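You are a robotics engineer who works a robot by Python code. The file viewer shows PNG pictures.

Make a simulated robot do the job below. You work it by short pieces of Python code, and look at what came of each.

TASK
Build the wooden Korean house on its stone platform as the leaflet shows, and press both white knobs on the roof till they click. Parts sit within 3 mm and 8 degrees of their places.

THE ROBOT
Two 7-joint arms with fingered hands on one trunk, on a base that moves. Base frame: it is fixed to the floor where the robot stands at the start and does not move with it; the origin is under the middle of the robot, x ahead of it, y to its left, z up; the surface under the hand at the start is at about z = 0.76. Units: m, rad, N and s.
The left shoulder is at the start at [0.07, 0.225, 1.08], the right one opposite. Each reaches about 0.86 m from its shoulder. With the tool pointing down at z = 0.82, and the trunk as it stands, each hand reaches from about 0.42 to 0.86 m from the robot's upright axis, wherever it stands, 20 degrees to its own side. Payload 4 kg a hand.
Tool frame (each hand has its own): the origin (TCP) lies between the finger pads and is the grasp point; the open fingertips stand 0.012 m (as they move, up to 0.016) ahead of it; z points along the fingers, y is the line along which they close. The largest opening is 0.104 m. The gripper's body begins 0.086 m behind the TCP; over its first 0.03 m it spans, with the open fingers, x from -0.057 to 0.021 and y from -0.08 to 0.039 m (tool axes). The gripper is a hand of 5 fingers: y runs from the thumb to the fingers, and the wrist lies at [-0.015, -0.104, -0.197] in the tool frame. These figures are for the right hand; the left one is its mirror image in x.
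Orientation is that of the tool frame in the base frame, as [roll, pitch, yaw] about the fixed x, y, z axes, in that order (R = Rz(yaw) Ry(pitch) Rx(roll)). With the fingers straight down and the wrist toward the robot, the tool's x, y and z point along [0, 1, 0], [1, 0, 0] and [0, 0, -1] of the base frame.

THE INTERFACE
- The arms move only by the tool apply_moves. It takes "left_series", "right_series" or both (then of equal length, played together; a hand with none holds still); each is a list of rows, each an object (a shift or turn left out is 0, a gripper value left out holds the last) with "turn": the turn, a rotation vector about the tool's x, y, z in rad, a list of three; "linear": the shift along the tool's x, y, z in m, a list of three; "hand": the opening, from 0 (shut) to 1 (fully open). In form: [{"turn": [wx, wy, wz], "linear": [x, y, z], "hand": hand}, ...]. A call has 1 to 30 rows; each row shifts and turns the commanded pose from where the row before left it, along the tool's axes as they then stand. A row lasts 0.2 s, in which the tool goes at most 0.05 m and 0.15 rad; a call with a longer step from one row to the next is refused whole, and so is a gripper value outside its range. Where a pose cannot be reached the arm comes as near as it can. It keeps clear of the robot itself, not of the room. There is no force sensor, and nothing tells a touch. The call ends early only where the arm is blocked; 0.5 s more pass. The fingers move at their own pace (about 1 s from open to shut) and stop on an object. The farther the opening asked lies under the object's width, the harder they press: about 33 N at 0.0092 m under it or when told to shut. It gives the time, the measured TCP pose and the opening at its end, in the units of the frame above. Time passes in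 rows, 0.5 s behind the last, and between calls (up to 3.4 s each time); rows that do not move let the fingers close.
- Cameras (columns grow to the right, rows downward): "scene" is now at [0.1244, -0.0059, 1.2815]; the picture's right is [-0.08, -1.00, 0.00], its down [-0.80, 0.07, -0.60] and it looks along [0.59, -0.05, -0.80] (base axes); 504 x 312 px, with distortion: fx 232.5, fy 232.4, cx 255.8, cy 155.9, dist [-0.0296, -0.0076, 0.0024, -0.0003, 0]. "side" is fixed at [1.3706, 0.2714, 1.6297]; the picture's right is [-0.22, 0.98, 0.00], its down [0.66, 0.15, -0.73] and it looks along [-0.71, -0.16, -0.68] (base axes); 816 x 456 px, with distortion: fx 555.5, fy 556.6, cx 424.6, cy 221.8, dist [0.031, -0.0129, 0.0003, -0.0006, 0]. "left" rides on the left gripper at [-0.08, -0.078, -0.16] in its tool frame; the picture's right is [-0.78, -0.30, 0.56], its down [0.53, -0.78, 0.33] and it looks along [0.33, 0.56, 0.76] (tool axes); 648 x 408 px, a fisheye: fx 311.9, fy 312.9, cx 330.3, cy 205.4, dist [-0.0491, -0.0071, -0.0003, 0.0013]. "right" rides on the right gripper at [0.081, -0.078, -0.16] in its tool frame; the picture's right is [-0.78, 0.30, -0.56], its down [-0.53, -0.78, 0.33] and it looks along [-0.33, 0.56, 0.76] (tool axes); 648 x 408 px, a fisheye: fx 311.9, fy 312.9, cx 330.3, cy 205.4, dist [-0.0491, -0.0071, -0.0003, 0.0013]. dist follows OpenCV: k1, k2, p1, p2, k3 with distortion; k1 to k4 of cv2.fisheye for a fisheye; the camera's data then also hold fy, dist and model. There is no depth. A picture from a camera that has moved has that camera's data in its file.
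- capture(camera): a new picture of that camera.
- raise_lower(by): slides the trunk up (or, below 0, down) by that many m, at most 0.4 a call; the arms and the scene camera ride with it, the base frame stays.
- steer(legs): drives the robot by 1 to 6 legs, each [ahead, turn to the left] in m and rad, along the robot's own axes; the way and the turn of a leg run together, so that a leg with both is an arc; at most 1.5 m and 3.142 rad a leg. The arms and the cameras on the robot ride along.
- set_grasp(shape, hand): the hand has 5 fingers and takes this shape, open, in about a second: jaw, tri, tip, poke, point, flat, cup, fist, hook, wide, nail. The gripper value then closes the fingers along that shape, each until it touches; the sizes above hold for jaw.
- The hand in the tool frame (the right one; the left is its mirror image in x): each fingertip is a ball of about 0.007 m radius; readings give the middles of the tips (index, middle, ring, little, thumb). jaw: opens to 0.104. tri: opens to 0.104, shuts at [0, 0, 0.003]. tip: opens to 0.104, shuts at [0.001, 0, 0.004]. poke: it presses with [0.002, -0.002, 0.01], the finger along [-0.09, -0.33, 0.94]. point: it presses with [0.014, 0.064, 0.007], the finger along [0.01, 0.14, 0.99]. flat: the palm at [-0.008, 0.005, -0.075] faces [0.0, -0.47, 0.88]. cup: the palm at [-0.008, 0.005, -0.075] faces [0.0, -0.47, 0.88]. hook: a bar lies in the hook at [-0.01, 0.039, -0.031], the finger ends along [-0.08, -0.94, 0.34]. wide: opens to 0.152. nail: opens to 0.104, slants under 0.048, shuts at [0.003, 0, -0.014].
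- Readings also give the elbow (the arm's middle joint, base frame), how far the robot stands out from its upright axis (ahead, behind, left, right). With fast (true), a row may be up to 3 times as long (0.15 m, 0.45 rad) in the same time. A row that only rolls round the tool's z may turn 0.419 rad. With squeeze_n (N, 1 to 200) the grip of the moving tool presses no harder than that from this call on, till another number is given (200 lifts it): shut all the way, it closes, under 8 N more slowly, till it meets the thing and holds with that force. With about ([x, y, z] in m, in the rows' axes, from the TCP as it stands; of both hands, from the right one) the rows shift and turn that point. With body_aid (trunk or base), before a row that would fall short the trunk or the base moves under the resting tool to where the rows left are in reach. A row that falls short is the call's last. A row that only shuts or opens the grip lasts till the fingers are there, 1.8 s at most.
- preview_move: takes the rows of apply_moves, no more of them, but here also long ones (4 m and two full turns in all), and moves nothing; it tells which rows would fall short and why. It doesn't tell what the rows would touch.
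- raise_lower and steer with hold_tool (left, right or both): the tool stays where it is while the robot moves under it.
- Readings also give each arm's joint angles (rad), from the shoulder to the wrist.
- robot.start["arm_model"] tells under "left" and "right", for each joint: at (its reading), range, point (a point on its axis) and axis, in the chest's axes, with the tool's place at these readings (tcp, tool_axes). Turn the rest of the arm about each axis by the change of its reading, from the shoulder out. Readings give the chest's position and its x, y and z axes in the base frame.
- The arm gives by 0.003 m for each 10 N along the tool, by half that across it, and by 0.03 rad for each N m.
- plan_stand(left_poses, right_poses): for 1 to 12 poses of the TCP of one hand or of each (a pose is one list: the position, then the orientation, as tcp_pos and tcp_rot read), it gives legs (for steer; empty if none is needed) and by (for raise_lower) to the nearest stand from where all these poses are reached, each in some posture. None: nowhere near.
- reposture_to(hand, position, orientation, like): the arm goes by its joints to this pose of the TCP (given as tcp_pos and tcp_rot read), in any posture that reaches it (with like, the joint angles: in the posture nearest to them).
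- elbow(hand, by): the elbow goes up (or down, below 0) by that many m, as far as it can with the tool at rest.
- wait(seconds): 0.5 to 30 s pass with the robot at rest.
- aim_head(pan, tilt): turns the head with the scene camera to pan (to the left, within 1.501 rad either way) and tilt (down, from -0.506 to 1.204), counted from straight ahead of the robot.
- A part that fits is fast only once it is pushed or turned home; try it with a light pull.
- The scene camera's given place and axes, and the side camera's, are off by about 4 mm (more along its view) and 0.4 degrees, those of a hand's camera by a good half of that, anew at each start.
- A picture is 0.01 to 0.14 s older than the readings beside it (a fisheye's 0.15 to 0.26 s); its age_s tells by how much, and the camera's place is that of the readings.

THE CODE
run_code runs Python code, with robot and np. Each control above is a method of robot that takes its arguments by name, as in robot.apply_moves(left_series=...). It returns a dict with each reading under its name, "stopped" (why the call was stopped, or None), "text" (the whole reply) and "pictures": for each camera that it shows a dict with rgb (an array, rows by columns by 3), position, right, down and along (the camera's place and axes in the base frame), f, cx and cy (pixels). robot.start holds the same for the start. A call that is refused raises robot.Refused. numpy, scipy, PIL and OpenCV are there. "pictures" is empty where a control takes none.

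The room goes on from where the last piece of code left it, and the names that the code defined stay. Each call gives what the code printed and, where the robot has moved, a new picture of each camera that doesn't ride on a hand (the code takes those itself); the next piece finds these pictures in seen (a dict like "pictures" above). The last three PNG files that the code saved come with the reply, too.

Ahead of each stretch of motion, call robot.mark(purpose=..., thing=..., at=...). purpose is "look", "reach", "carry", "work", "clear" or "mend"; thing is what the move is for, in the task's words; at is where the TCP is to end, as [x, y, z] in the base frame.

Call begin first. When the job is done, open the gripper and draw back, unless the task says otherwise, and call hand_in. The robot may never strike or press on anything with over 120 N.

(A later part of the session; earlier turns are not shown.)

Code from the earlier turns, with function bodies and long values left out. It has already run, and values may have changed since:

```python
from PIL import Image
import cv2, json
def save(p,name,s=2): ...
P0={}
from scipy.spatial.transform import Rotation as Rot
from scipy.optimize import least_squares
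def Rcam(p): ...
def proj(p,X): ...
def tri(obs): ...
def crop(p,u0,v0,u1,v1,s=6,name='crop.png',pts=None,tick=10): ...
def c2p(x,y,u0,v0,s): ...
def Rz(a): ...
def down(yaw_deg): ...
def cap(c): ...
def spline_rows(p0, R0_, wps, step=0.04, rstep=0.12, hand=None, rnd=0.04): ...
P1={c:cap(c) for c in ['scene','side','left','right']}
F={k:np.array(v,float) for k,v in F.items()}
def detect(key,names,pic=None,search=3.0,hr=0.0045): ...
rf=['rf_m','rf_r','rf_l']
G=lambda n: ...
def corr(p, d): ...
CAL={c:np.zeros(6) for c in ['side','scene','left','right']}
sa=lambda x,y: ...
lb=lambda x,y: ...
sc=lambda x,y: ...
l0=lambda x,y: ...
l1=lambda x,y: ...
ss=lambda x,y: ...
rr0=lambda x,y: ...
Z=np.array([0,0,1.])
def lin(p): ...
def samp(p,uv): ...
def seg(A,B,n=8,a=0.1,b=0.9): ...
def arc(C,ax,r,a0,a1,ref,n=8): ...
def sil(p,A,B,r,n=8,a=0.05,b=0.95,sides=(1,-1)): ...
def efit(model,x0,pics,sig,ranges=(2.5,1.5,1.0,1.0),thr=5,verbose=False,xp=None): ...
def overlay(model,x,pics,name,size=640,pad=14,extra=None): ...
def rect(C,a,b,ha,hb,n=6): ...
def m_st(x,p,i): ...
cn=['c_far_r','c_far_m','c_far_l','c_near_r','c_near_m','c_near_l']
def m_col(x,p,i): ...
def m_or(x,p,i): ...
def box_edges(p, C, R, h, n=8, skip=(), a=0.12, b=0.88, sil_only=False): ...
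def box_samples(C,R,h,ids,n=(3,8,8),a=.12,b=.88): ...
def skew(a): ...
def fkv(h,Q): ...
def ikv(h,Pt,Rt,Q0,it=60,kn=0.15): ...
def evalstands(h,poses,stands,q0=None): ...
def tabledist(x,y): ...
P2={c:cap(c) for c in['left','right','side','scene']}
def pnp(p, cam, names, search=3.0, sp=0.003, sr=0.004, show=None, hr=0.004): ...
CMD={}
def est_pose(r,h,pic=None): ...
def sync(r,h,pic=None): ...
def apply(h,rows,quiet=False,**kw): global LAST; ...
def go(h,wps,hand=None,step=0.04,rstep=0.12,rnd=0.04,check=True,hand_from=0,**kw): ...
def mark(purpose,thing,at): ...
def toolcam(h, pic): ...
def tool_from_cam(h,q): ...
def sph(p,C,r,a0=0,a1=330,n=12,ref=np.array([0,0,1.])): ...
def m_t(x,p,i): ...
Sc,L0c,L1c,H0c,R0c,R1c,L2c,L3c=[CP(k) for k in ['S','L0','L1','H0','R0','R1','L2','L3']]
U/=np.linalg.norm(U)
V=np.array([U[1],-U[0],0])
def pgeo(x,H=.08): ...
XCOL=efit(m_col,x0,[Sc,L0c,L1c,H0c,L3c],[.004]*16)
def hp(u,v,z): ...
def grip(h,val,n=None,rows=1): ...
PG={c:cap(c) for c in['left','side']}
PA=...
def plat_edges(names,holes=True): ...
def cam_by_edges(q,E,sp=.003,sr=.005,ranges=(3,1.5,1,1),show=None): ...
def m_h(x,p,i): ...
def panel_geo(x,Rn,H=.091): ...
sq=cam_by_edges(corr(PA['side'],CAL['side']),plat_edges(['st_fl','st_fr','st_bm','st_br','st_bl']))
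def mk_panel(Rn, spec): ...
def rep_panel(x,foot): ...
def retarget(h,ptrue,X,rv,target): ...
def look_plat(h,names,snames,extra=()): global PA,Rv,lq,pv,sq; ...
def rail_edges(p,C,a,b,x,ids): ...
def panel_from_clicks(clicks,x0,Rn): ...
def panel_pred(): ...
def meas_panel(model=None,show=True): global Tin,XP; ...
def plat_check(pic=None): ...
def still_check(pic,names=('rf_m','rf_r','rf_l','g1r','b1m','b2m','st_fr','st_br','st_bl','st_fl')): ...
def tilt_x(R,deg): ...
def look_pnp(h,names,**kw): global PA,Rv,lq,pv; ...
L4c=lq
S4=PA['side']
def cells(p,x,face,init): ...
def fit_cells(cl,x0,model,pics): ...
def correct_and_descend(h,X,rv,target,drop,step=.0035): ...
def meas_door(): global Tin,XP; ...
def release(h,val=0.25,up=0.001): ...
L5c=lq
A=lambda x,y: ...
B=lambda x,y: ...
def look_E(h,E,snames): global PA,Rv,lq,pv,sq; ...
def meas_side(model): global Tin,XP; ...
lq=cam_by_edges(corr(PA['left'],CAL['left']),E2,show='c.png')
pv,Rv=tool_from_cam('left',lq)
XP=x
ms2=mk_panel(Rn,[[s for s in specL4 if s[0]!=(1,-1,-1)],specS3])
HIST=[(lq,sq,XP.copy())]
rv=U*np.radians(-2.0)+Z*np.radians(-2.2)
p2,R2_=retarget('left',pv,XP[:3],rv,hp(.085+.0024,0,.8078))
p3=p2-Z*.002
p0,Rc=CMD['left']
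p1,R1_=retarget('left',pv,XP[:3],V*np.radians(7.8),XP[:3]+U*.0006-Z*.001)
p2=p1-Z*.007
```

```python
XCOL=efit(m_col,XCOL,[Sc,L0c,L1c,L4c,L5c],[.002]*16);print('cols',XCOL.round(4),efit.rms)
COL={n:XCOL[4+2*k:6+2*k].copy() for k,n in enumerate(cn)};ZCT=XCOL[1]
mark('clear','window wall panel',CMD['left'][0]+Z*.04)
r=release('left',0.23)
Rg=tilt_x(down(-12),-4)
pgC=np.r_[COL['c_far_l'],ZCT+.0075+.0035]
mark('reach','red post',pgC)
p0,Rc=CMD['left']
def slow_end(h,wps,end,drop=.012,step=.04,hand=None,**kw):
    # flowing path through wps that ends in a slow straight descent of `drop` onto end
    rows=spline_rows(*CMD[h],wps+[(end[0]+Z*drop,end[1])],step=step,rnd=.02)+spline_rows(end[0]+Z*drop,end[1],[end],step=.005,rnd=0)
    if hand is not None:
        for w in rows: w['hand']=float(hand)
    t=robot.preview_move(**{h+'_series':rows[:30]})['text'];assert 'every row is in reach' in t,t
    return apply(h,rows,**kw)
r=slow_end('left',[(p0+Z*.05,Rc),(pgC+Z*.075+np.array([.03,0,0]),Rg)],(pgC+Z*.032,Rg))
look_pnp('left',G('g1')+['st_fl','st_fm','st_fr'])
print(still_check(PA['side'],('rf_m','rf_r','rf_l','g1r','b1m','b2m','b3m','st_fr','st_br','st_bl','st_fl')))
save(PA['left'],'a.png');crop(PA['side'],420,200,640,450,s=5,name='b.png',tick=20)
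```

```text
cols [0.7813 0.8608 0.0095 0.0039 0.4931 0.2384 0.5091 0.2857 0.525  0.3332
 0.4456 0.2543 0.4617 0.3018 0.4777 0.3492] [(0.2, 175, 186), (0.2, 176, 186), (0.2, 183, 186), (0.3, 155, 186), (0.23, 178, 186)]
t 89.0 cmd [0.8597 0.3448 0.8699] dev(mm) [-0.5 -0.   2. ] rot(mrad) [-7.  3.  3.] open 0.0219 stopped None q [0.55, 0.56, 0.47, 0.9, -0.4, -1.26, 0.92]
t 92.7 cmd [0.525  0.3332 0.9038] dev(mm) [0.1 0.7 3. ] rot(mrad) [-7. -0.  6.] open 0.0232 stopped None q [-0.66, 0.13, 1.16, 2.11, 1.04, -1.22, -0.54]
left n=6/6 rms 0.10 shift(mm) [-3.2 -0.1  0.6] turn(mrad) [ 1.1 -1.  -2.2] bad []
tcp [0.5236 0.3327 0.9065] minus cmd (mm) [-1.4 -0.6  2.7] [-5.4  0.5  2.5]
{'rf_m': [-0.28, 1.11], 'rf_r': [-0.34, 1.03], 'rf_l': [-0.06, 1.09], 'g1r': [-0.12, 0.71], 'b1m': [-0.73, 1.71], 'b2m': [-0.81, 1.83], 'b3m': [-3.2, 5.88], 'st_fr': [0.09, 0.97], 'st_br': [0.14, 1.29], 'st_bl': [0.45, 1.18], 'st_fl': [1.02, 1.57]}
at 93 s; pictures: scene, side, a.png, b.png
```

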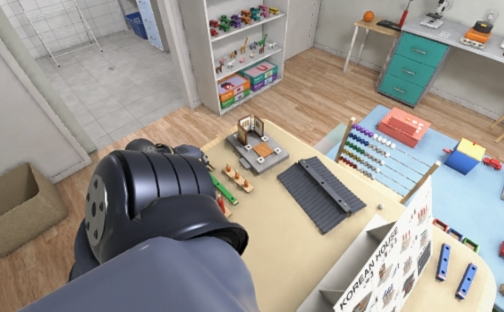

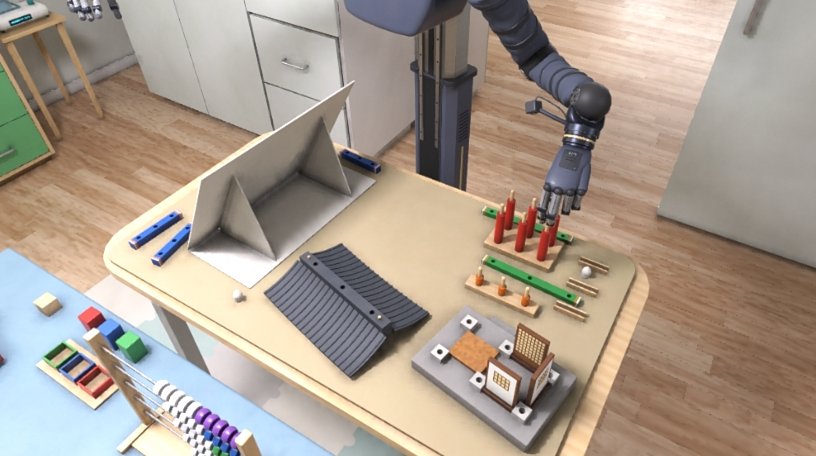

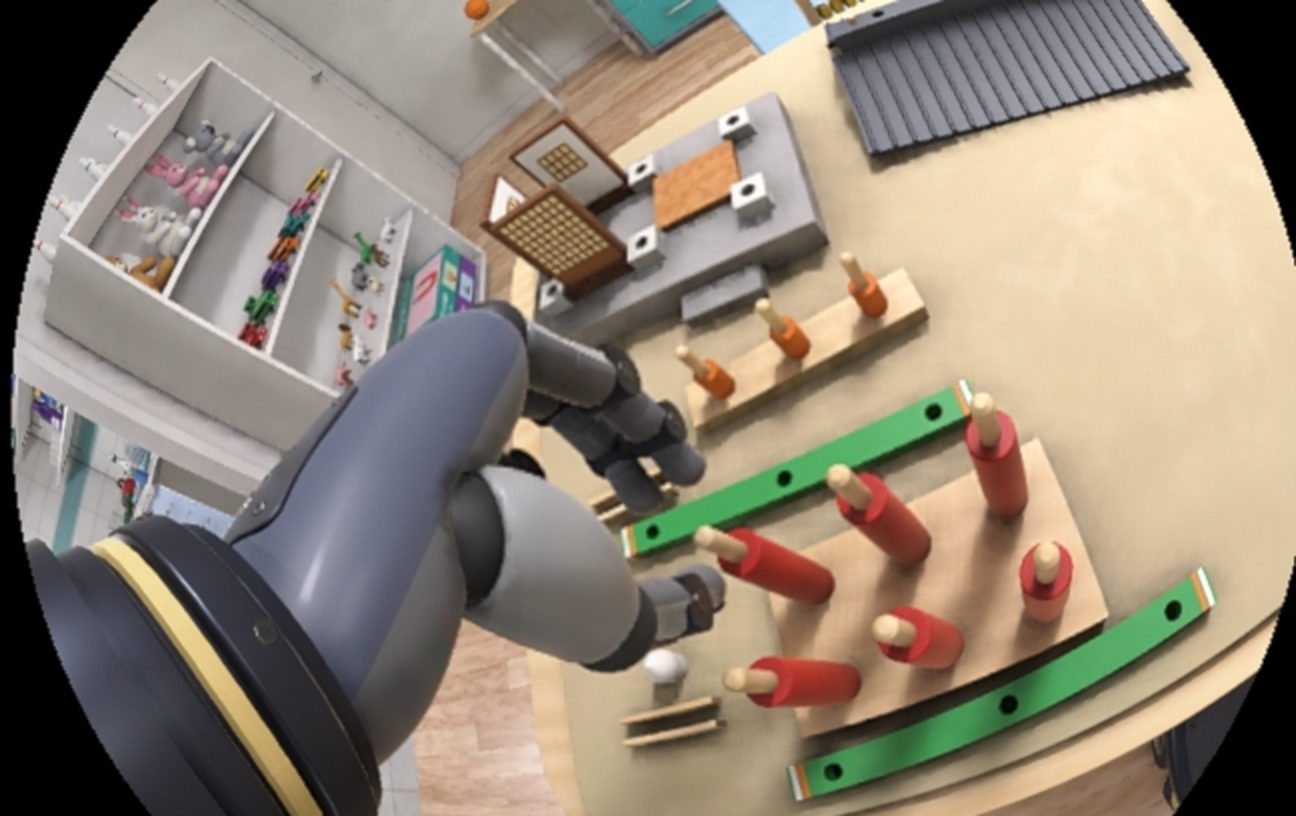

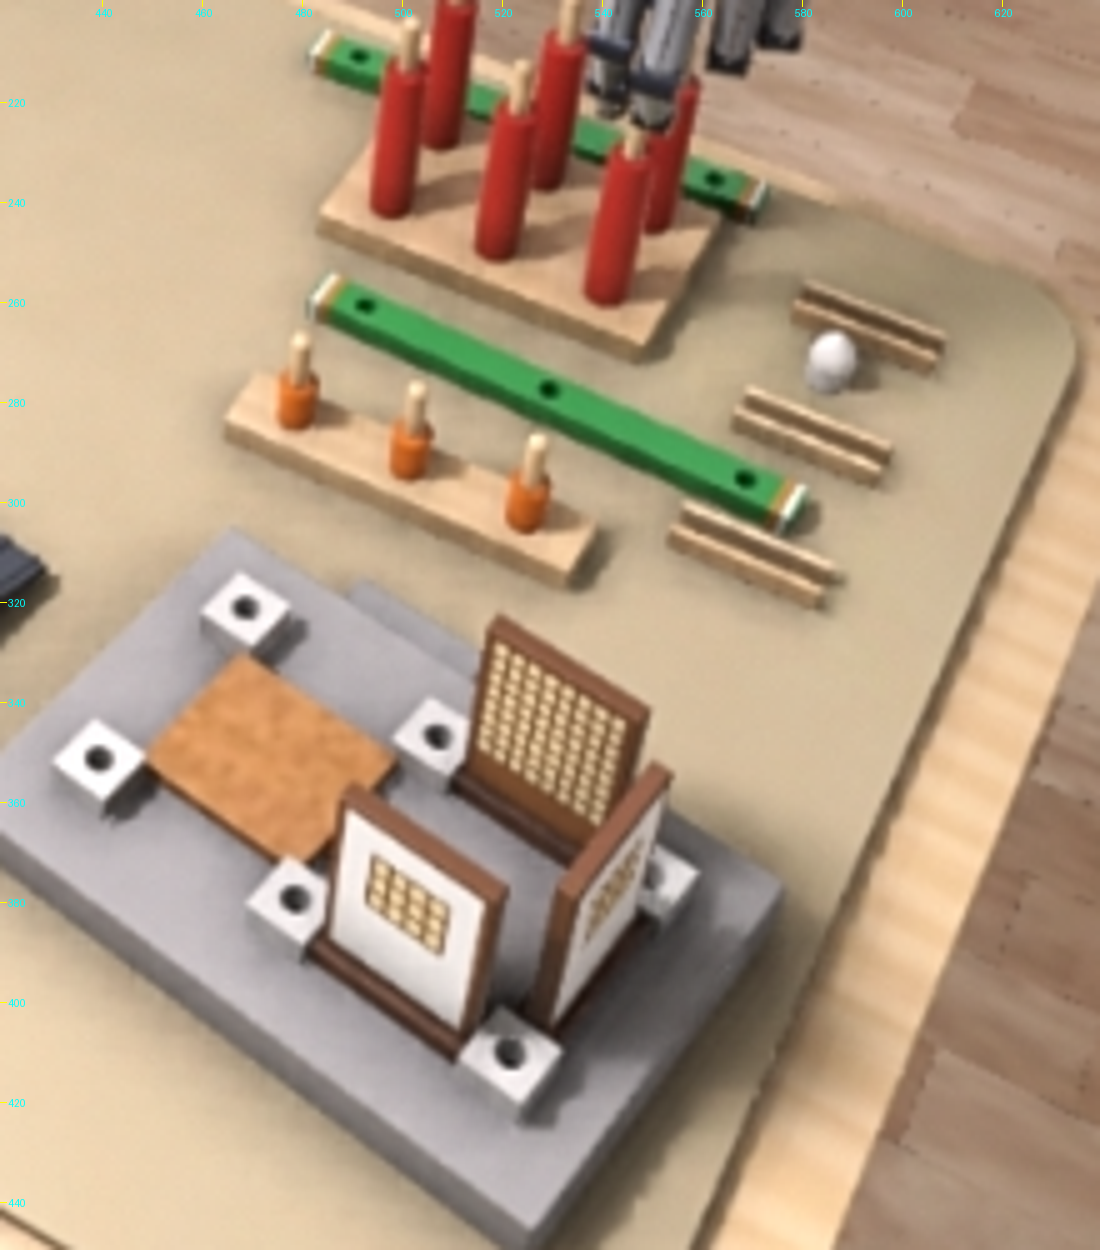

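```python
def shift_at(a,b,u,v,w=24):
    A=cv2.cvtColor(a,cv2.COLOR_RGB2GRAY).astype(np.float32)[v-w:v+w,u-w:u+w];B=cv2.cvtColor(b,cv2.COLOR_RGB2GRAY).astype(np.float32)[v-w:v+w,u-w:u+w]
    M=np.eye(2,3,dtype=np.float32)
    try: c,M=cv2.findTransformECC(A,B,M,cv2.MOTION_TRANSLATION,(3,100,1e-5),None,1)
    except: return None
    return M[:,2].round(2).tolist(),round(c,3)
for n,(u,v) in dict(cabinet=(295,66),stool=(45,120),door=(668,205),floor=(740,330),abacus=(170,400),blocks=(115,335),tray=(75,370),tablecorner=(625,275),tablecornerR=(125,255),roof=(345,300),leaflet=(250,250),blue=(165,240),column=(440,150)).items():
    print(n,shift_at(P2['side']['rgb'],PA['side']['rgb'],u,v), shift_at(P2['side']['rgb'],S4['rgb'],u,v))
print(LAST['robot x, y, heading'],LAST['chest position'],LAST['stands out'],LAST['right_tcp_pos'],LAST['right_elbow'])
pr=cap('right');save(pr,'a.png');print(shift_at(P2['right']['rgb'],pr['rgb'],80,330),shift_at(P2['right']['rgb'],pr['rgb'],195,310),shift_at(P2['right']['rgb'],pr['rgb'],230,190),shift_at(P2['right']['rgb'],pr['rgb'],390,40),shift_at(P2['right']['rgb'],pr['rgb'],310,130))
```

```text
cabinet ([0.019999999552965164, 0.009999999776482582], 0.997) ([0.009999999776482582, -0.0], 0.997)
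stool ([-0.05000000074505806, -0.07999999821186066], 0.996) ([0.0, -0.0], 0.999)
door ([0.20999999344348907, 0.07999999821186066], 0.968) ([0.46000000834465027, 0.15000000596046448], 0.894)
floor ([-0.0, -0.05000000074505806], 0.955) ([-0.009999999776482582, -0.019999999552965164], 0.985)
abacus ([0.0, -0.0], 1.0) ([-0.0, -0.0], 1.0)
blocks ([0.009999999776482582, -0.0], 1.0) ([0.009999999776482582, 0.0], 1.0)
tray ([0.0, 0.0], 1.0) ([-0.0, 0.0], 1.0)
tablecorner ([0.10999999940395355, -0.3700000047683716], 0.454) ([-0.4300000071525574, 0.9300000071525574], 0.803)
tablecornerR ([-0.8999999761581421, 1.4600000381469727], 0.922) ([-0.10999999940395355, 0.03999999910593033], 0.996)
roof ([-0.2199999988079071, 1.190000057220459], 0.965) ([-0.1599999964237213, -0.11999999731779099], 0.984)
leaflet ([-1.850000023841858, 4.139999866485596], 0.992) ([-0.49000000953674316, 0.6600000262260437], 0.979)
blue ([-0.8899999856948853, 1.7200000286102295], 0.993) ([-0.09000000357627869, 0.10000000149011612], 0.997)
column ([-0.009999999776482582, -0.009999999776482582], 0.997) ([0.029999999329447746, 0.0], 0.997)
[0.0933, -0.047, -0.521] [0.0949, -0.0428, 1.2888] [0.578, 0.27, 0.605, 0.724] [0.2818, -0.7295, 1.1038] [-0.0524, -0.5786, 1.1979]
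([0.029999999329447746, -0.05000000074505806], 0.999) ([0.019999999552965164, 0.009999999776482582], 0.998) ([1.0700000524520874, -1.3799999952316284], 0.961) ([-0.009999999776482582, -0.0], 0.995) ([0.019999999552965164, 0.019999999552965164], 0.99)
at 93 s; pictures: a.png
```

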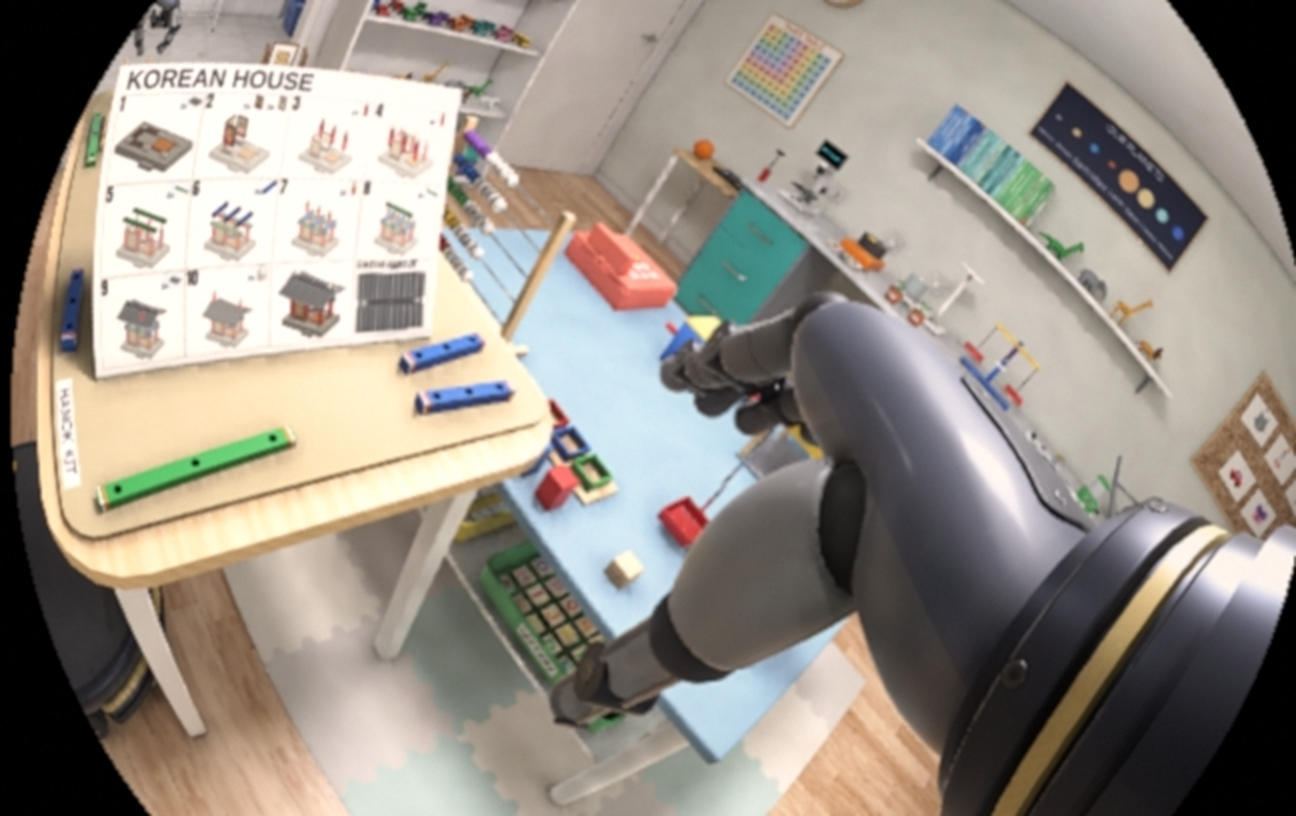

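```python
a=cv2.cvtColor(P2['side']['rgb'],cv2.COLOR_RGB2GRAY).astype(float);b=cv2.cvtColor(PA['side']['rgb'],cv2.COLOR_RGB2GRAY).astype(float)
b*=a[330:450,20:200].mean()/b[330:450,20:200].mean()
Image.fromarray(np.clip(128+3*(b-a),0,255).astype(np.uint8)).resize((1632,912),Image.BICUBIC).save('a.png')
a=cv2.cvtColor(P2['right']['rgb'],cv2.COLOR_RGB2GRAY).astype(float);b=cv2.cvtColor(pr['rgb'],cv2.COLOR_RGB2GRAY).astype(float);b*=a[20:200,400:550].mean()/b[20:200,400:550].mean()
Image.fromarray(np.clip(128+3*(b-a),0,255).astype(np.uint8)).resize((1296,816),Image.BICUBIC).save('b.png')
ph_=cap('scene');save(ph_,'c.png',3)
```

```text
at 93 s; pictures: a.png, b.png, c.png
```

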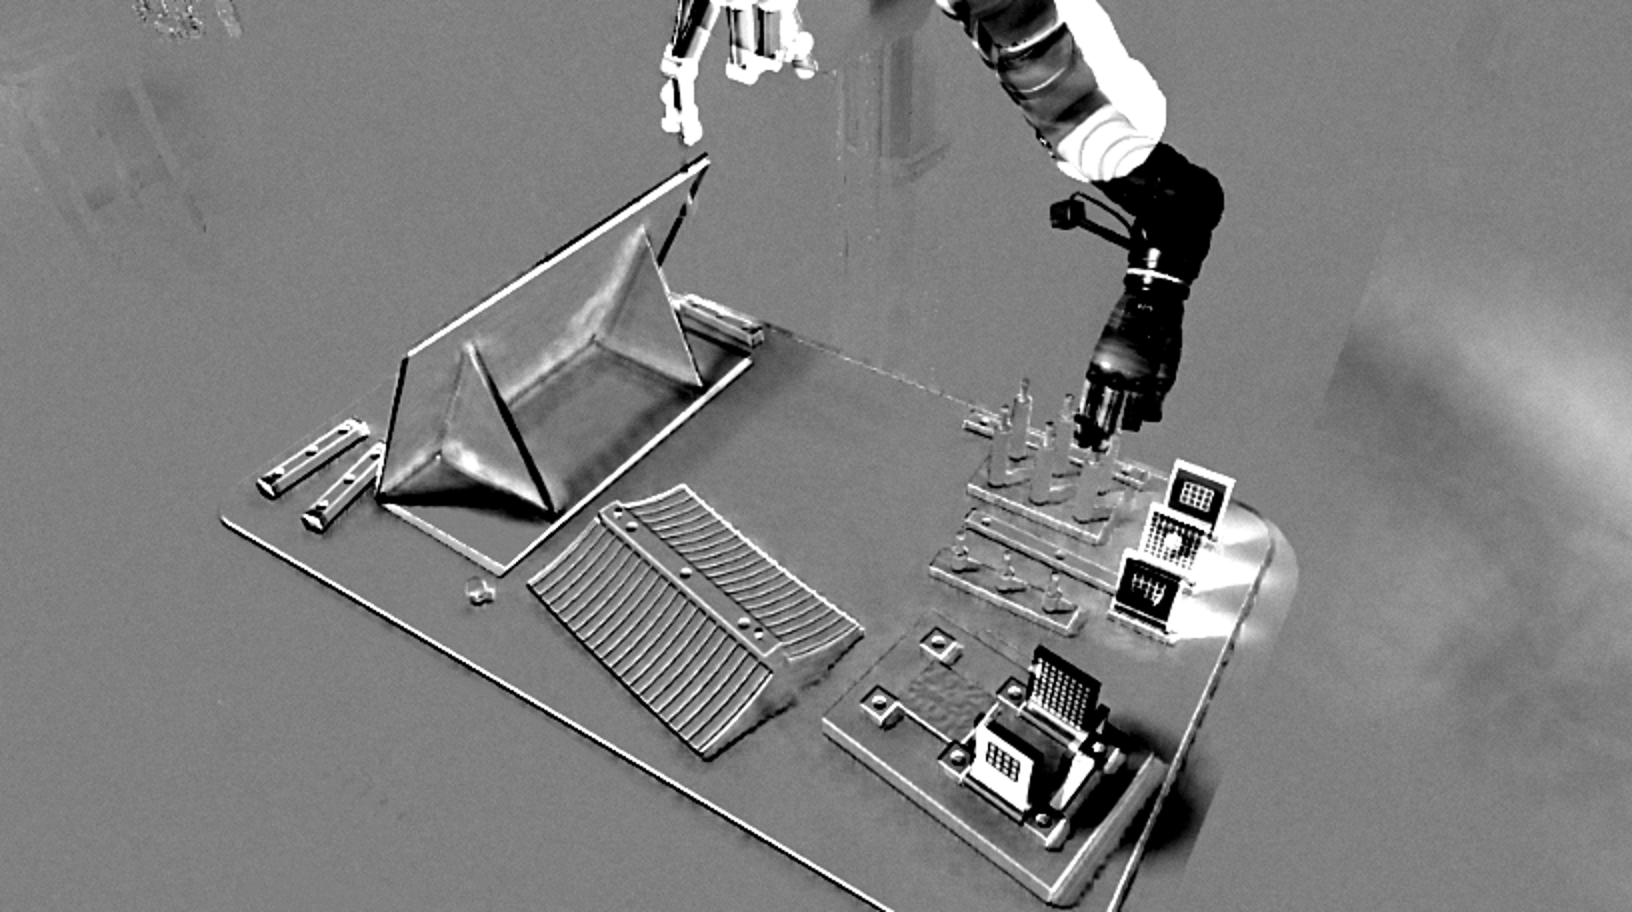

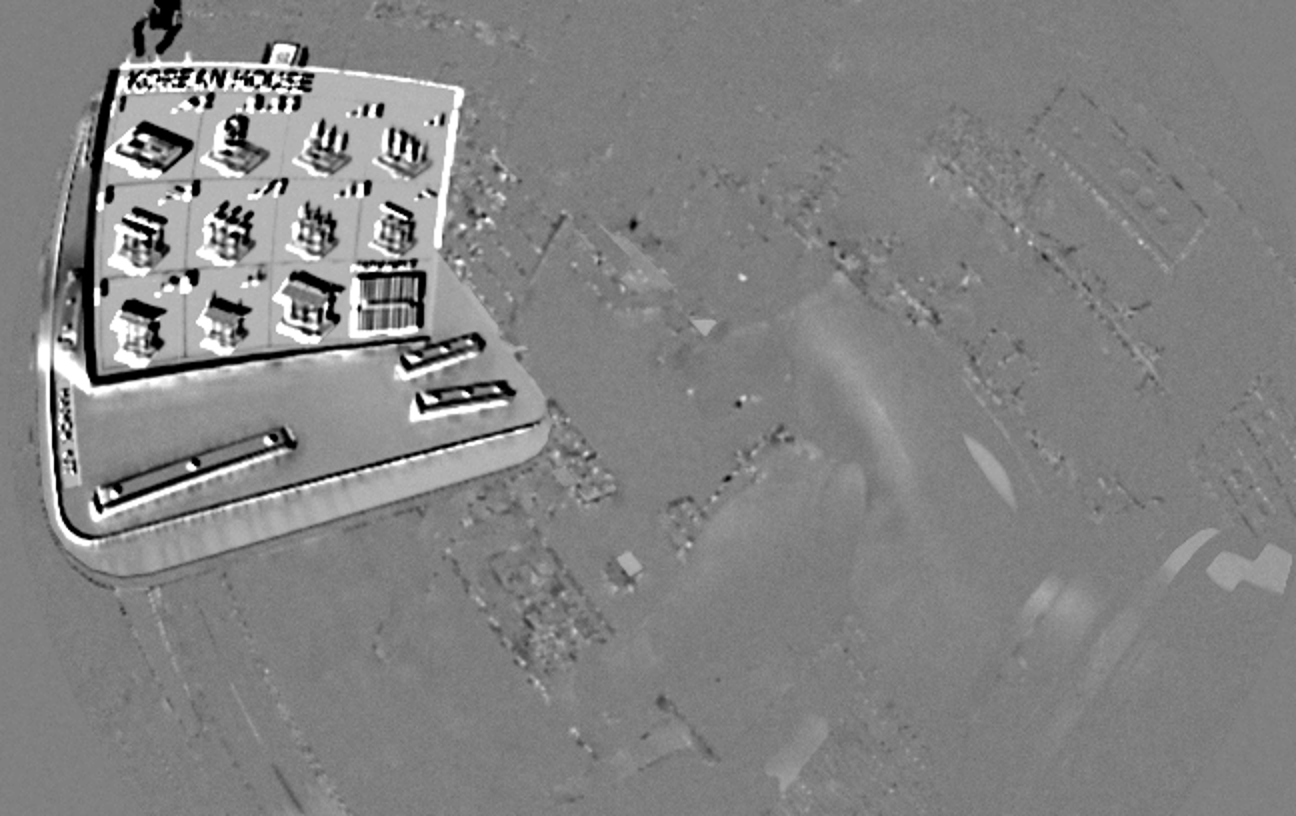

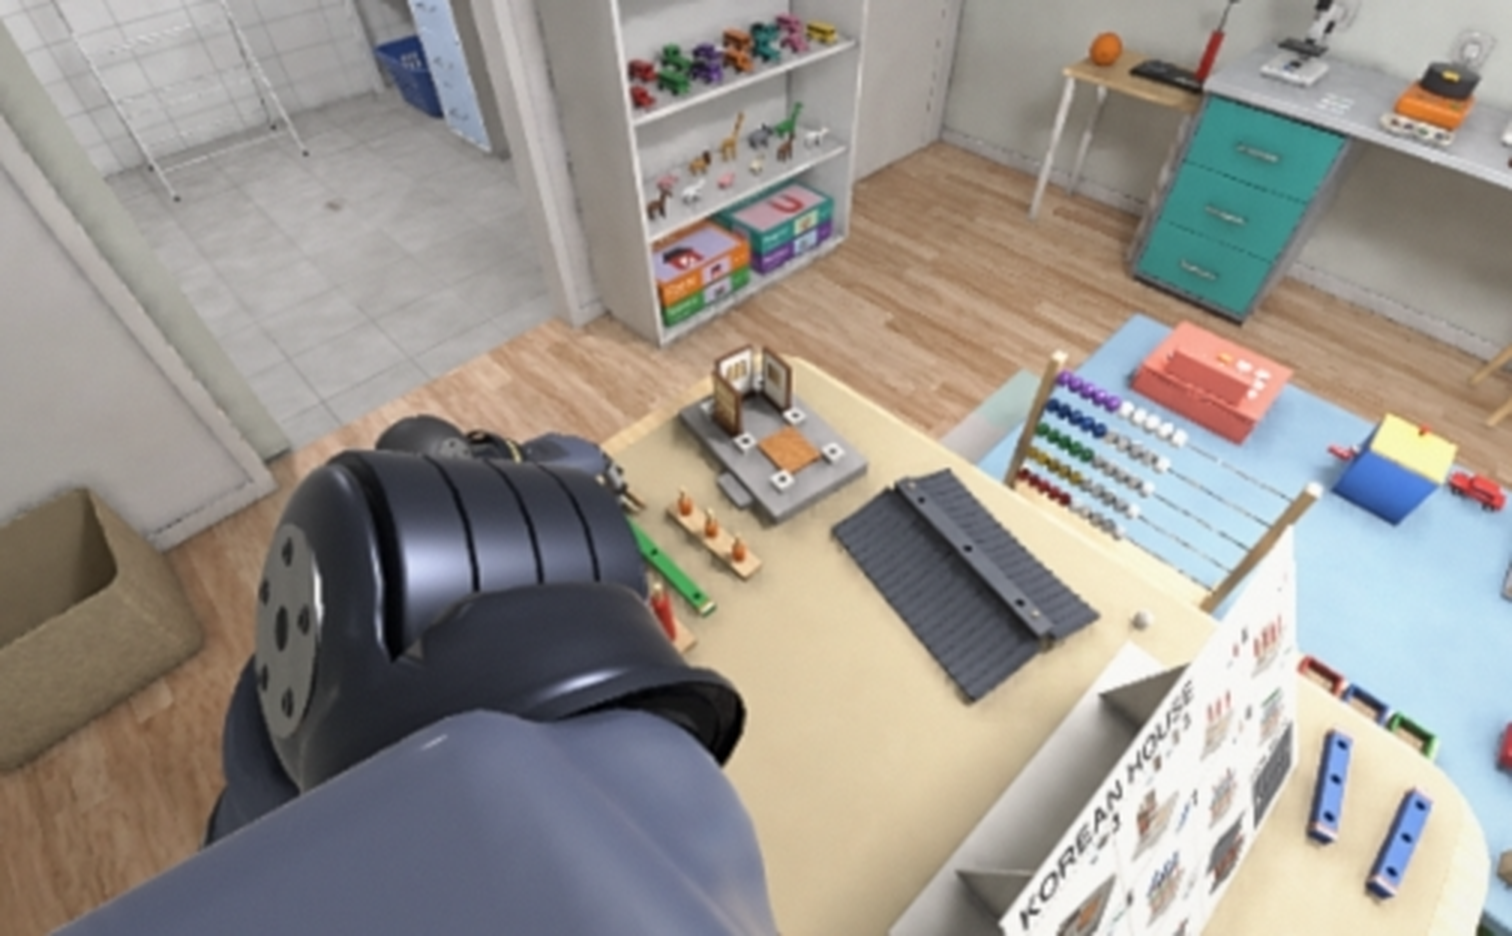

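```python
seq=[(0,P0['side']),(5,P1['side']),(10,P2['side']),(18,PG['side']),(35,S4)]+[(t,h_[1]) for t,h_ in zip((74,80,82,84,86),HIST)]+[(93,PA['side'])]
def sh(a,b,u,v,w):
    s=shift_at(a['rgb'],b['rgb'],u,v,w);return None if s is None else [round(x,2) for x in s[0]]
for t,p in seq: print(t,'leaf far',sh(P1['side'],p,250,262,20),'leaf near',sh(P1['side'],p,350,185,14),'leaf top',sh(P1['side'],p,215,172,14),'blue',sh(P1['side'],p,150,235,18),'roof',sh(P1['side'],p,345,300,24),'or',sh(P1['side'],p,482,280,16))
```

```text
0 leaf far [-0.0, -0.01] leaf near [-0.05, -0.0] leaf top [0.06, -0.32] blue [-0.0, 0.02] roof [-0.0, -0.0] or [0.03, 0.02]
5 leaf far [-0.0, 0.0] leaf near [-0.0, 0.0] leaf top [-0.0, 0.0] blue [0.0, 0.0] roof [-0.0, 0.0] or [-0.0, 0.0]
10 leaf far [-0.0, -0.02] leaf near [-0.06, 0.02] leaf top [0.12, -0.34] blue [0.0, 0.01] roof [-0.02, 0.0] or [0.02, 0.03]
18 leaf far [-0.02, 0.17] leaf near [-0.04, 0.19] leaf top [-0.14, -0.07] blue [0.05, 0.07] roof [0.02, 0.04] or [0.0, 0.01]
35 leaf far [-0.38, 0.21] leaf near [0.18, 0.84] leaf top [-0.76, 0.38] blue [-0.15, 0.1] roof [-0.18, -0.12] or [-0.06, -0.09]
74 leaf far [-1.44, 2.81] leaf near [0.59, 2.82] leaf top [-0.95, 1.29] blue [-0.65, 0.97] roof [-0.2, 0.65] or [0.82, 0.83]
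80 leaf far [-1.67, 3.65] leaf near [0.57, 3.28] leaf top [-0.06, 0.95] blue [-0.94, 1.5] roof [-0.17, 1.07] or [0.63, 0.5]
82 leaf far [-1.68, 3.69] leaf near [0.55, 3.28] leaf top [-0.05, 0.94] blue [-0.98, 1.49] roof [-0.18, 1.07] or [-1.21, 0.37]
84 leaf far [-1.72, 3.71] leaf near [0.56, 3.3] leaf top [-0.01, 0.92] blue [-0.97, 1.49] roof [-0.2, 1.07] or [-3.42, 0.08]
86 leaf far [-1.84, 4.02] leaf near [0.4, 3.67] leaf top [-0.31, 1.21] blue [-0.94, 1.56] roof [-0.2, 1.19] or [-4.19, 0.23]
93 leaf far [-1.84, 4.16] leaf near [0.58, 4.06] leaf top [0.59, 0.66] blue [-1.09, 1.63] roof [-0.24, 1.18] or [0.05, 0.77]
at 93 s; pictures: none, as the robot has not moved
```

```python
MAT=np.zeros(3);MC=np.array([.6,0,0])
def matT(m): return Rz(m[2]),np.array([m[0],m[1],0.])
def tomat(q,m=None):
    R,t=matT(MAT if m is None else m);o=dict(q);o['position']=R.T@(q['position']-MC-t)+MC;o['right'],o['down'],o['along']=Rcam(q)@R;return o
def pose_tomat(p,Rt,m=None):
    R,t=matT(MAT if m is None else m);return R.T@(p-MC-t)+MC,R.T@Rt
def pose_frommat(p,Rt,m=None):
    R,t=matT(MAT if m is None else m);return R@(p-MC)+MC+t,R@Rt
def update_mat(pic,names,init=None):
    global MAT
    m=MAT.copy() if init is None else np.array(init);q0=corr(pic,CAL['side'])
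    for s_ in(1.5,.8):
        ob=detect(None,names,pic=tomat(q0,m),search=s_,hr=.004);X=np.array([F[n] for n in ob]);uv=np.array(list(ob.values()))
        m=least_squares(lambda m:((proj(tomat(q0,m),X)-uv)/.15).ravel(),m,loss='cauchy',x_scale=.001).x
    e=uv-proj(tomat(q0,m),X)
    for h in CMD: CMD[h]=pose_tomat(*pose_frommat(*CMD[h]),m)
    MAT=m;print('mat',(m*1000).round(1),'n',len(ob),'off',{n:x.round(1).tolist() for n,x in zip(ob,e) if np.abs(x).max()>.35})
    return ob
_est0=est_pose
def est_pose(r,h,pic=None): return pose_tomat(*_est0(r,h,pic))
def mark(purpose,thing,at): robot.mark(purpose=purpose,thing=thing,at=[float(round(v,4)) for v in pose_frommat(np.array(at,float),np.eye(3))[0]])
ob=update_mat(PA['side'],['st_fm','st_fr','st_bl','st_bm','st_br']+rf+G('g1')+['g2r','g2l']+G('b1')+G('b2')+G('b3'),init=[.003,0,.004])
def camq(h,pic): return tomat(corr(pic,CAL[h]))
def pnp_m(h,pic,names,search=3,sp=.001,sr=.003):
    q0=camq(h,pic);d=np.zeros(6)
    for s_ in(search,1.2):
        ob=detect(None,names,pic=corr(q0,d),search=s_,hr=.004)
        if len(ob)<1: return q0
        X=np.array([F[n] for n in ob]);uv=np.array(list(ob.values()))
        def res(d):
            e=(proj(corr(q0,d),X)-uv)/.2;e=e/np.sqrt(np.sqrt(1+(e**2).sum(1,keepdims=True)/3));return np.r_[e.ravel(),d/np.array([sp]*3+[sr]*3)]
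        d=least_squares(res,d,x_scale=.001).x
    q=corr(q0,d);e=np.linalg.norm(proj(q,X)-uv,axis=1)
    print(h,'pnp n',len(ob),'med %.2f'%np.median(e),'shift',((q['position']-q0['position'])*1000).round(1),(d[3:]*1000).round(1),'bad',[n for n,x in zip(ob,e) if x>.6]);return q
def tcp_report(h,q):
    global pv,Rv
    pv,Rv=tool_from_cam(h,q);print('tcp',pv.round(4),'minus cmd (mm)',((pv-CMD[h][0])*1000).round(1),(Rot.from_matrix(Rv@CMD[h][1].T).as_rotvec()*1000).round(1))
lq=pnp_m('left',PA['left'],G('g1')+G('g2')+['st_fm','st_fr','st_br']);tcp_report('left',lq)
sq=camq('side',PA['side'])
x=efit(m_col,XCOL,[sq,lq],[.0003]*4+[.002]*12);print((x-XCOL).round(4),efit.rms)
print('target',pgC.round(4),'now',pv.round(4))
```

```text
mat [2.9 0.1 3.1] n 22 off {'b1m': [0.2, 0.4], 'b1b': [0.8, 0.5], 'b2b': [0.2, 0.4], 'b3a': [0.3, 0.5], 'b3b': [0.0, 0.5]}
left pnp n 9 med 0.10 shift [-1.3  0.3  0.9] [ 1.4  0.2 -0. ] bad []
tcp [0.5235 0.333  0.9066] minus cmd (mm) [ 0.4 -0.3  2.8] [-7.1  0.7  3.9]
[-0.0002 -0.0003 -0.      0.0002 -0.0004  0.0001 -0.0001  0.0001  0.0003
  0.0001 -0.0003  0.0003 -0.0002 -0.     -0.     -0.    ] [(0.11, 171, 186), (0.29, 179, 186)]
target [0.525  0.3332 0.8718] now [0.5235 0.333  0.9066]
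at 93 s; pictures: none, as the robot has not moved
```

```python
p0,Rc=CMD['left'];tgt=pgC-Rg[:,1]*.0007
pg=p0+(tgt-pv)
r=apply('left',spline_rows(p0,Rc,[(pg,Rc)],step=.008,rnd=0))
r=grip('left',0.0,n=15)
PG={c:cap(c) for c in['left','side']};crop(PG['left'],280,180,460,340,s=6,name='c.png')
tp=np.array(r['left_fingertips'])
mark('carry','red post',hp(.085,.0425,.897))
p0,Rc=CMD['left']
if tp[:2,1].mean()-tp[4,1]>.0145:
    r=apply('left',spline_rows(p0,Rc,[(p0+Z*.018,Rc)],step=.006,rnd=0)+spline_rows(p0+Z*.018,Rc,[(p0+Z*.05+Rc[:,1]*.03,Rc)],step=.02,rnd=0));print(r['left_fingertips'])
    PA={c:cap(c) for c in['left','side']}
    crop(PA['left'],280,180,460,340,s=6,name='a.png');crop(PA['side'],490,180,600,300,s=9,name='b.png')
```

```text
t 94.2 cmd [0.524  0.3336 0.8689] dev(mm) [ 0.1 -0.7  2.3] rot(mrad) [-7. -0.  6.] open 0.0232 stopped None q [-0.64, 0.1, 1.11, 2.03, 1.01, -1.15, -0.61]
t 95.3 cmd [0.524  0.3336 0.8689] dev(mm) [-0.3 -0.7  3.7] rot(mrad) [-6.  0.  5.] open 0.0059 stopped None q [-0.64, 0.1, 1.11, 2.03, 1.01, -1.15, -0.61]
  tips [[-0.0087, 0.0063, 0.0036], [0.0088, 0.0121, 0.0033], [0.0248, -0.0071, -0.0569], [0.0365, -0.0082, -0.0637], [0.0006, -0.008, 0.0022]]
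t 97.3 cmd [0.5532 0.3273 0.921 ] dev(mm) [ 0.5 -0.1  2.7] rot(mrad) [-6.  2.  5.] open 0.0000 stopped None q [-0.61, 0.21, 1.14, 2.11, 0.99, -1.27, -0.45]
[[-0.0076, 0.001, 0.0023], [0.0082, 0.0048, 0.0029], [0.0251, -0.0042, -0.0644], [0.0374, -0.0053, -0.0697], [0.0006, 0.0014, 0.0004]]
at 97 s; pictures: scene, side, c.png, a.png, b.png
```

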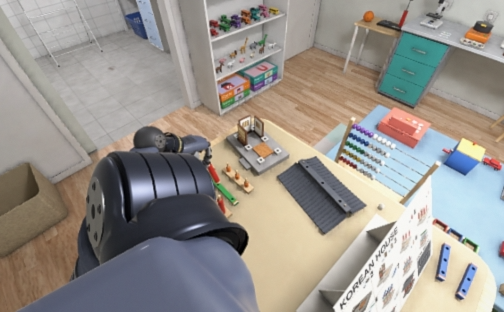

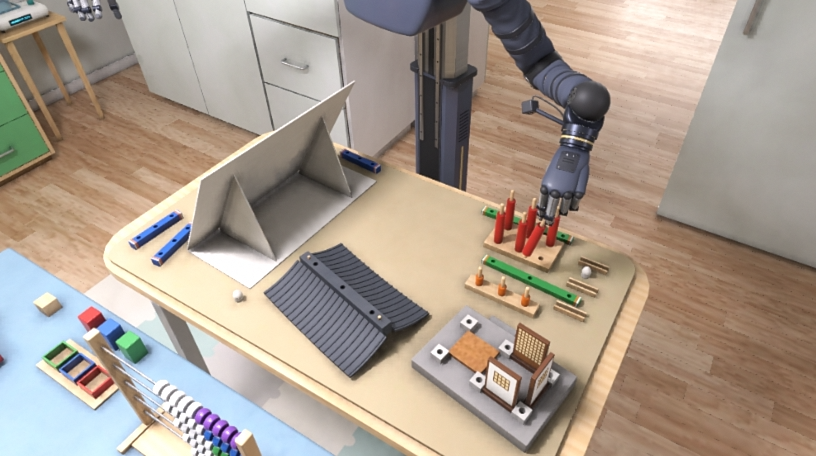

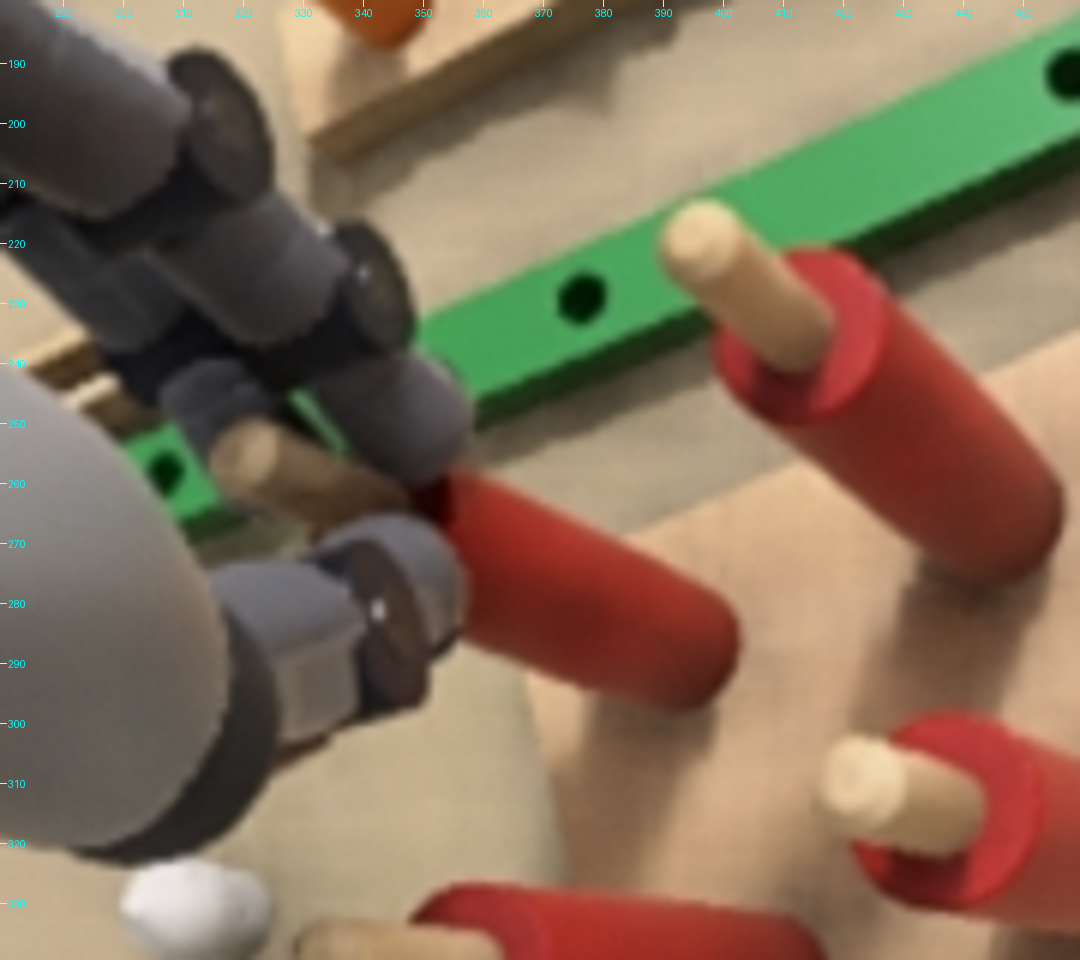

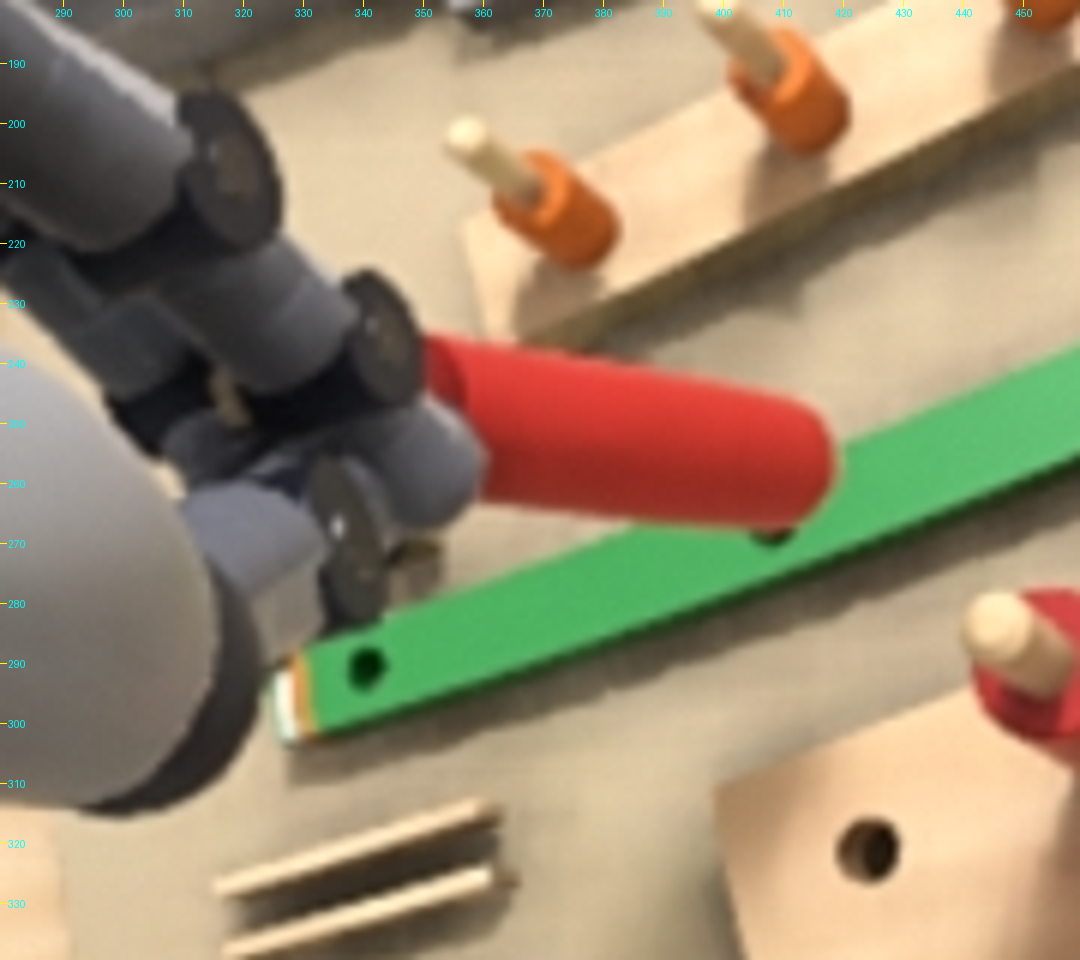

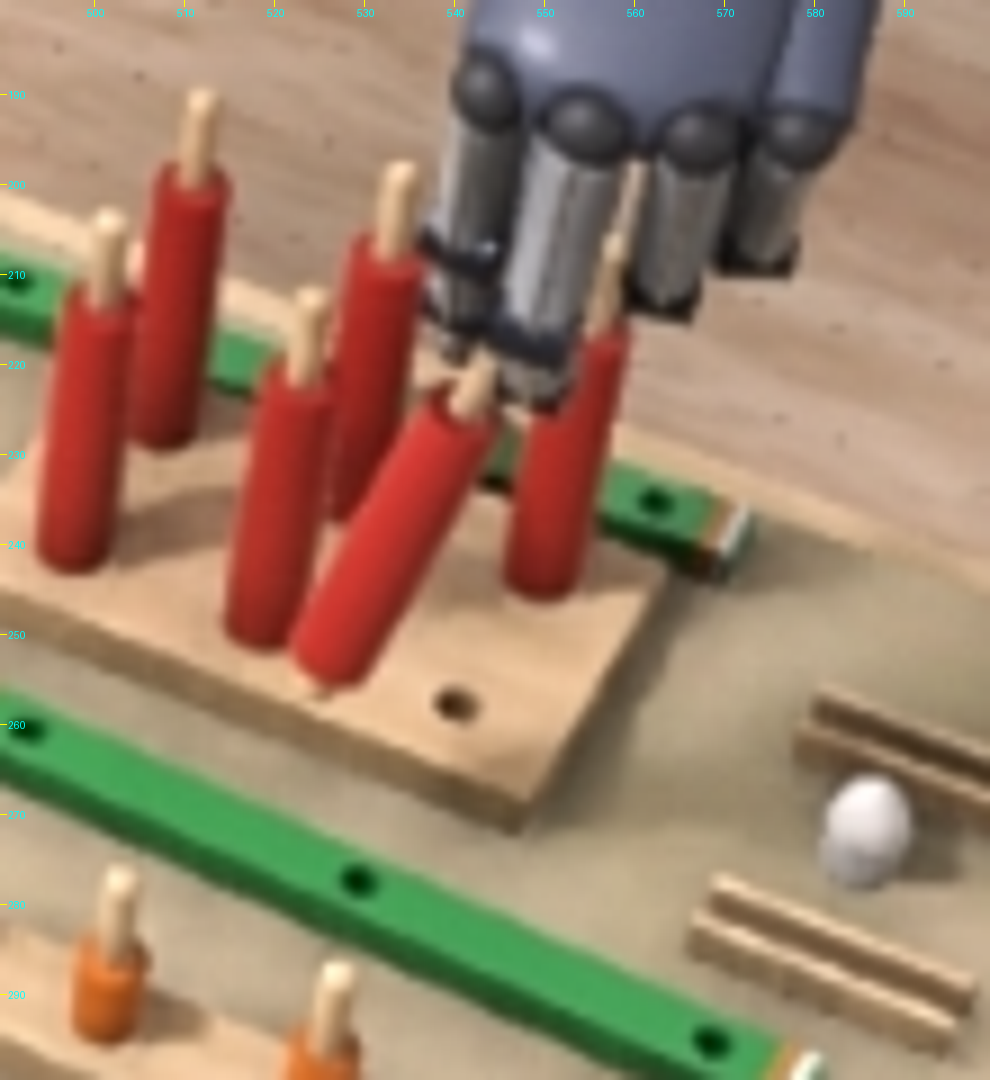

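```python
RC,LC=.0095,.0795
def col_axis(x): a=np.array([x[3],x[4],1.]);return a/np.linalg.norm(a)
def mk_col(spec,r=RC,Ln=LC):
    # spec per picture: (a,b,n,sides,arc half angle)
    def m(x,p,i):
        B=x[:3];ax=col_axis(x);a,b,n,sides,ha=spec[i];o=[sil(p,B,B+ax*Ln,r,n,a,b,sides)]
        if ha: o.append(arc(B,ax,r,-ha,ha,p['position']-B,9))
        return np.concatenate(o)
    return m
def rep_col(x,hole,Ln=LC):
    ax=col_axis(x);tip=x[:3]-ax*.010;d=tip-hole
    print('foot',x[:3].round(4),'peg tip off U,V (mm)',round(d@U*1000,2),round(d@V*1000,2),'tip above hole',round(d[2]*1000,1),'tilt U,V deg',np.degrees([ax@U,ax@V]).round(2),'top in tool',(Rv.T@(x[:3]+ax*Ln-pv)*1000).round(1))
PB={c:cap(c) for c in['left','side']}
print(shift_at(PA['left']['rgb'],PB['left']['rgb'],400,255,20))
PA=PB
update_mat(PA['side'],['st_fm','st_fr','st_bl','st_bm','st_br']+rf+G('g1')+['g2r','g2l']+G('b2'))
sq=camq('side',PA['side']);lq=pnp_m('left',PA['left'],['g1l','g1r']+G('g2')+['st_fm','st_fr','st_br']);tcp_report('left',lq)
B0=tri([(lq,c2p(765,462,280,180,6)),(sq,c2p(333,655,490,180,9))]);T0=tri([(lq,c2p(385,415,280,180,6)),(sq,c2p(462,405,490,180,9))]);print(B0,T0)
a0=T0[0]-B0[0];x0=np.r_[B0[0],a0[:2]/a0[2]]
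mc=mk_col([(.05,.7,12,(1,-1),70),(.05,.9,10,(1,-1),60)])
XC=efit(mc,x0,[lq,sq],[.004]*3+[.1]*2,ranges=(3,2,1,1));print(efit.rms);holeT=np.r_[COL['c_far_l'],.7813];rep_col(XC,holeT)
overlay(mc,XC,[lq,sq],'b.png',size=750,pad=30,extra=[XC[:3]+col_axis(XC)*t for t in(-.012,-.01,LC,LC+.01,LC+.02,LC+.028)])
print('axis in tool',Rv.T@col_axis(XC))
```

```text
([0.009999999776482582, 0.019999999552965164], 1.0)
mat [2.8 0.1 3.2] n 16 off {'b2b': [0.2, 0.4]}
left pnp n 7 med 0.08 shift [-0.6  0.5 -1.1] [-1.   1.1  0.2] bad []
tcp [0.5535 0.3271 0.9227] minus cmd (mm) [ 0.2 -0.3  1.7] [-7.1  2.7  4.9]
(array([0.56779626, 0.30202035, 0.83356799]), array([ 0.1, -0.1,  0.4,  0. ])) (array([0.56505269, 0.32149689, 0.91134754]), array([ 0.4, -0.4,  1.6, -0.2]))
[(0.11, 33, 33), (0.19, 29, 29)]
foot [0.5671 0.3014 0.832 ] peg tip off U,V (mm) -10.13 53.52 tip above hole 40.9 tilt U,V deg [10.07 -8.07] top in tool [-5.7 10.8 14.1]
axis in tool [ 0.20052736 -0.0195175  -0.97949367]
at 97 s; pictures: b.png
```

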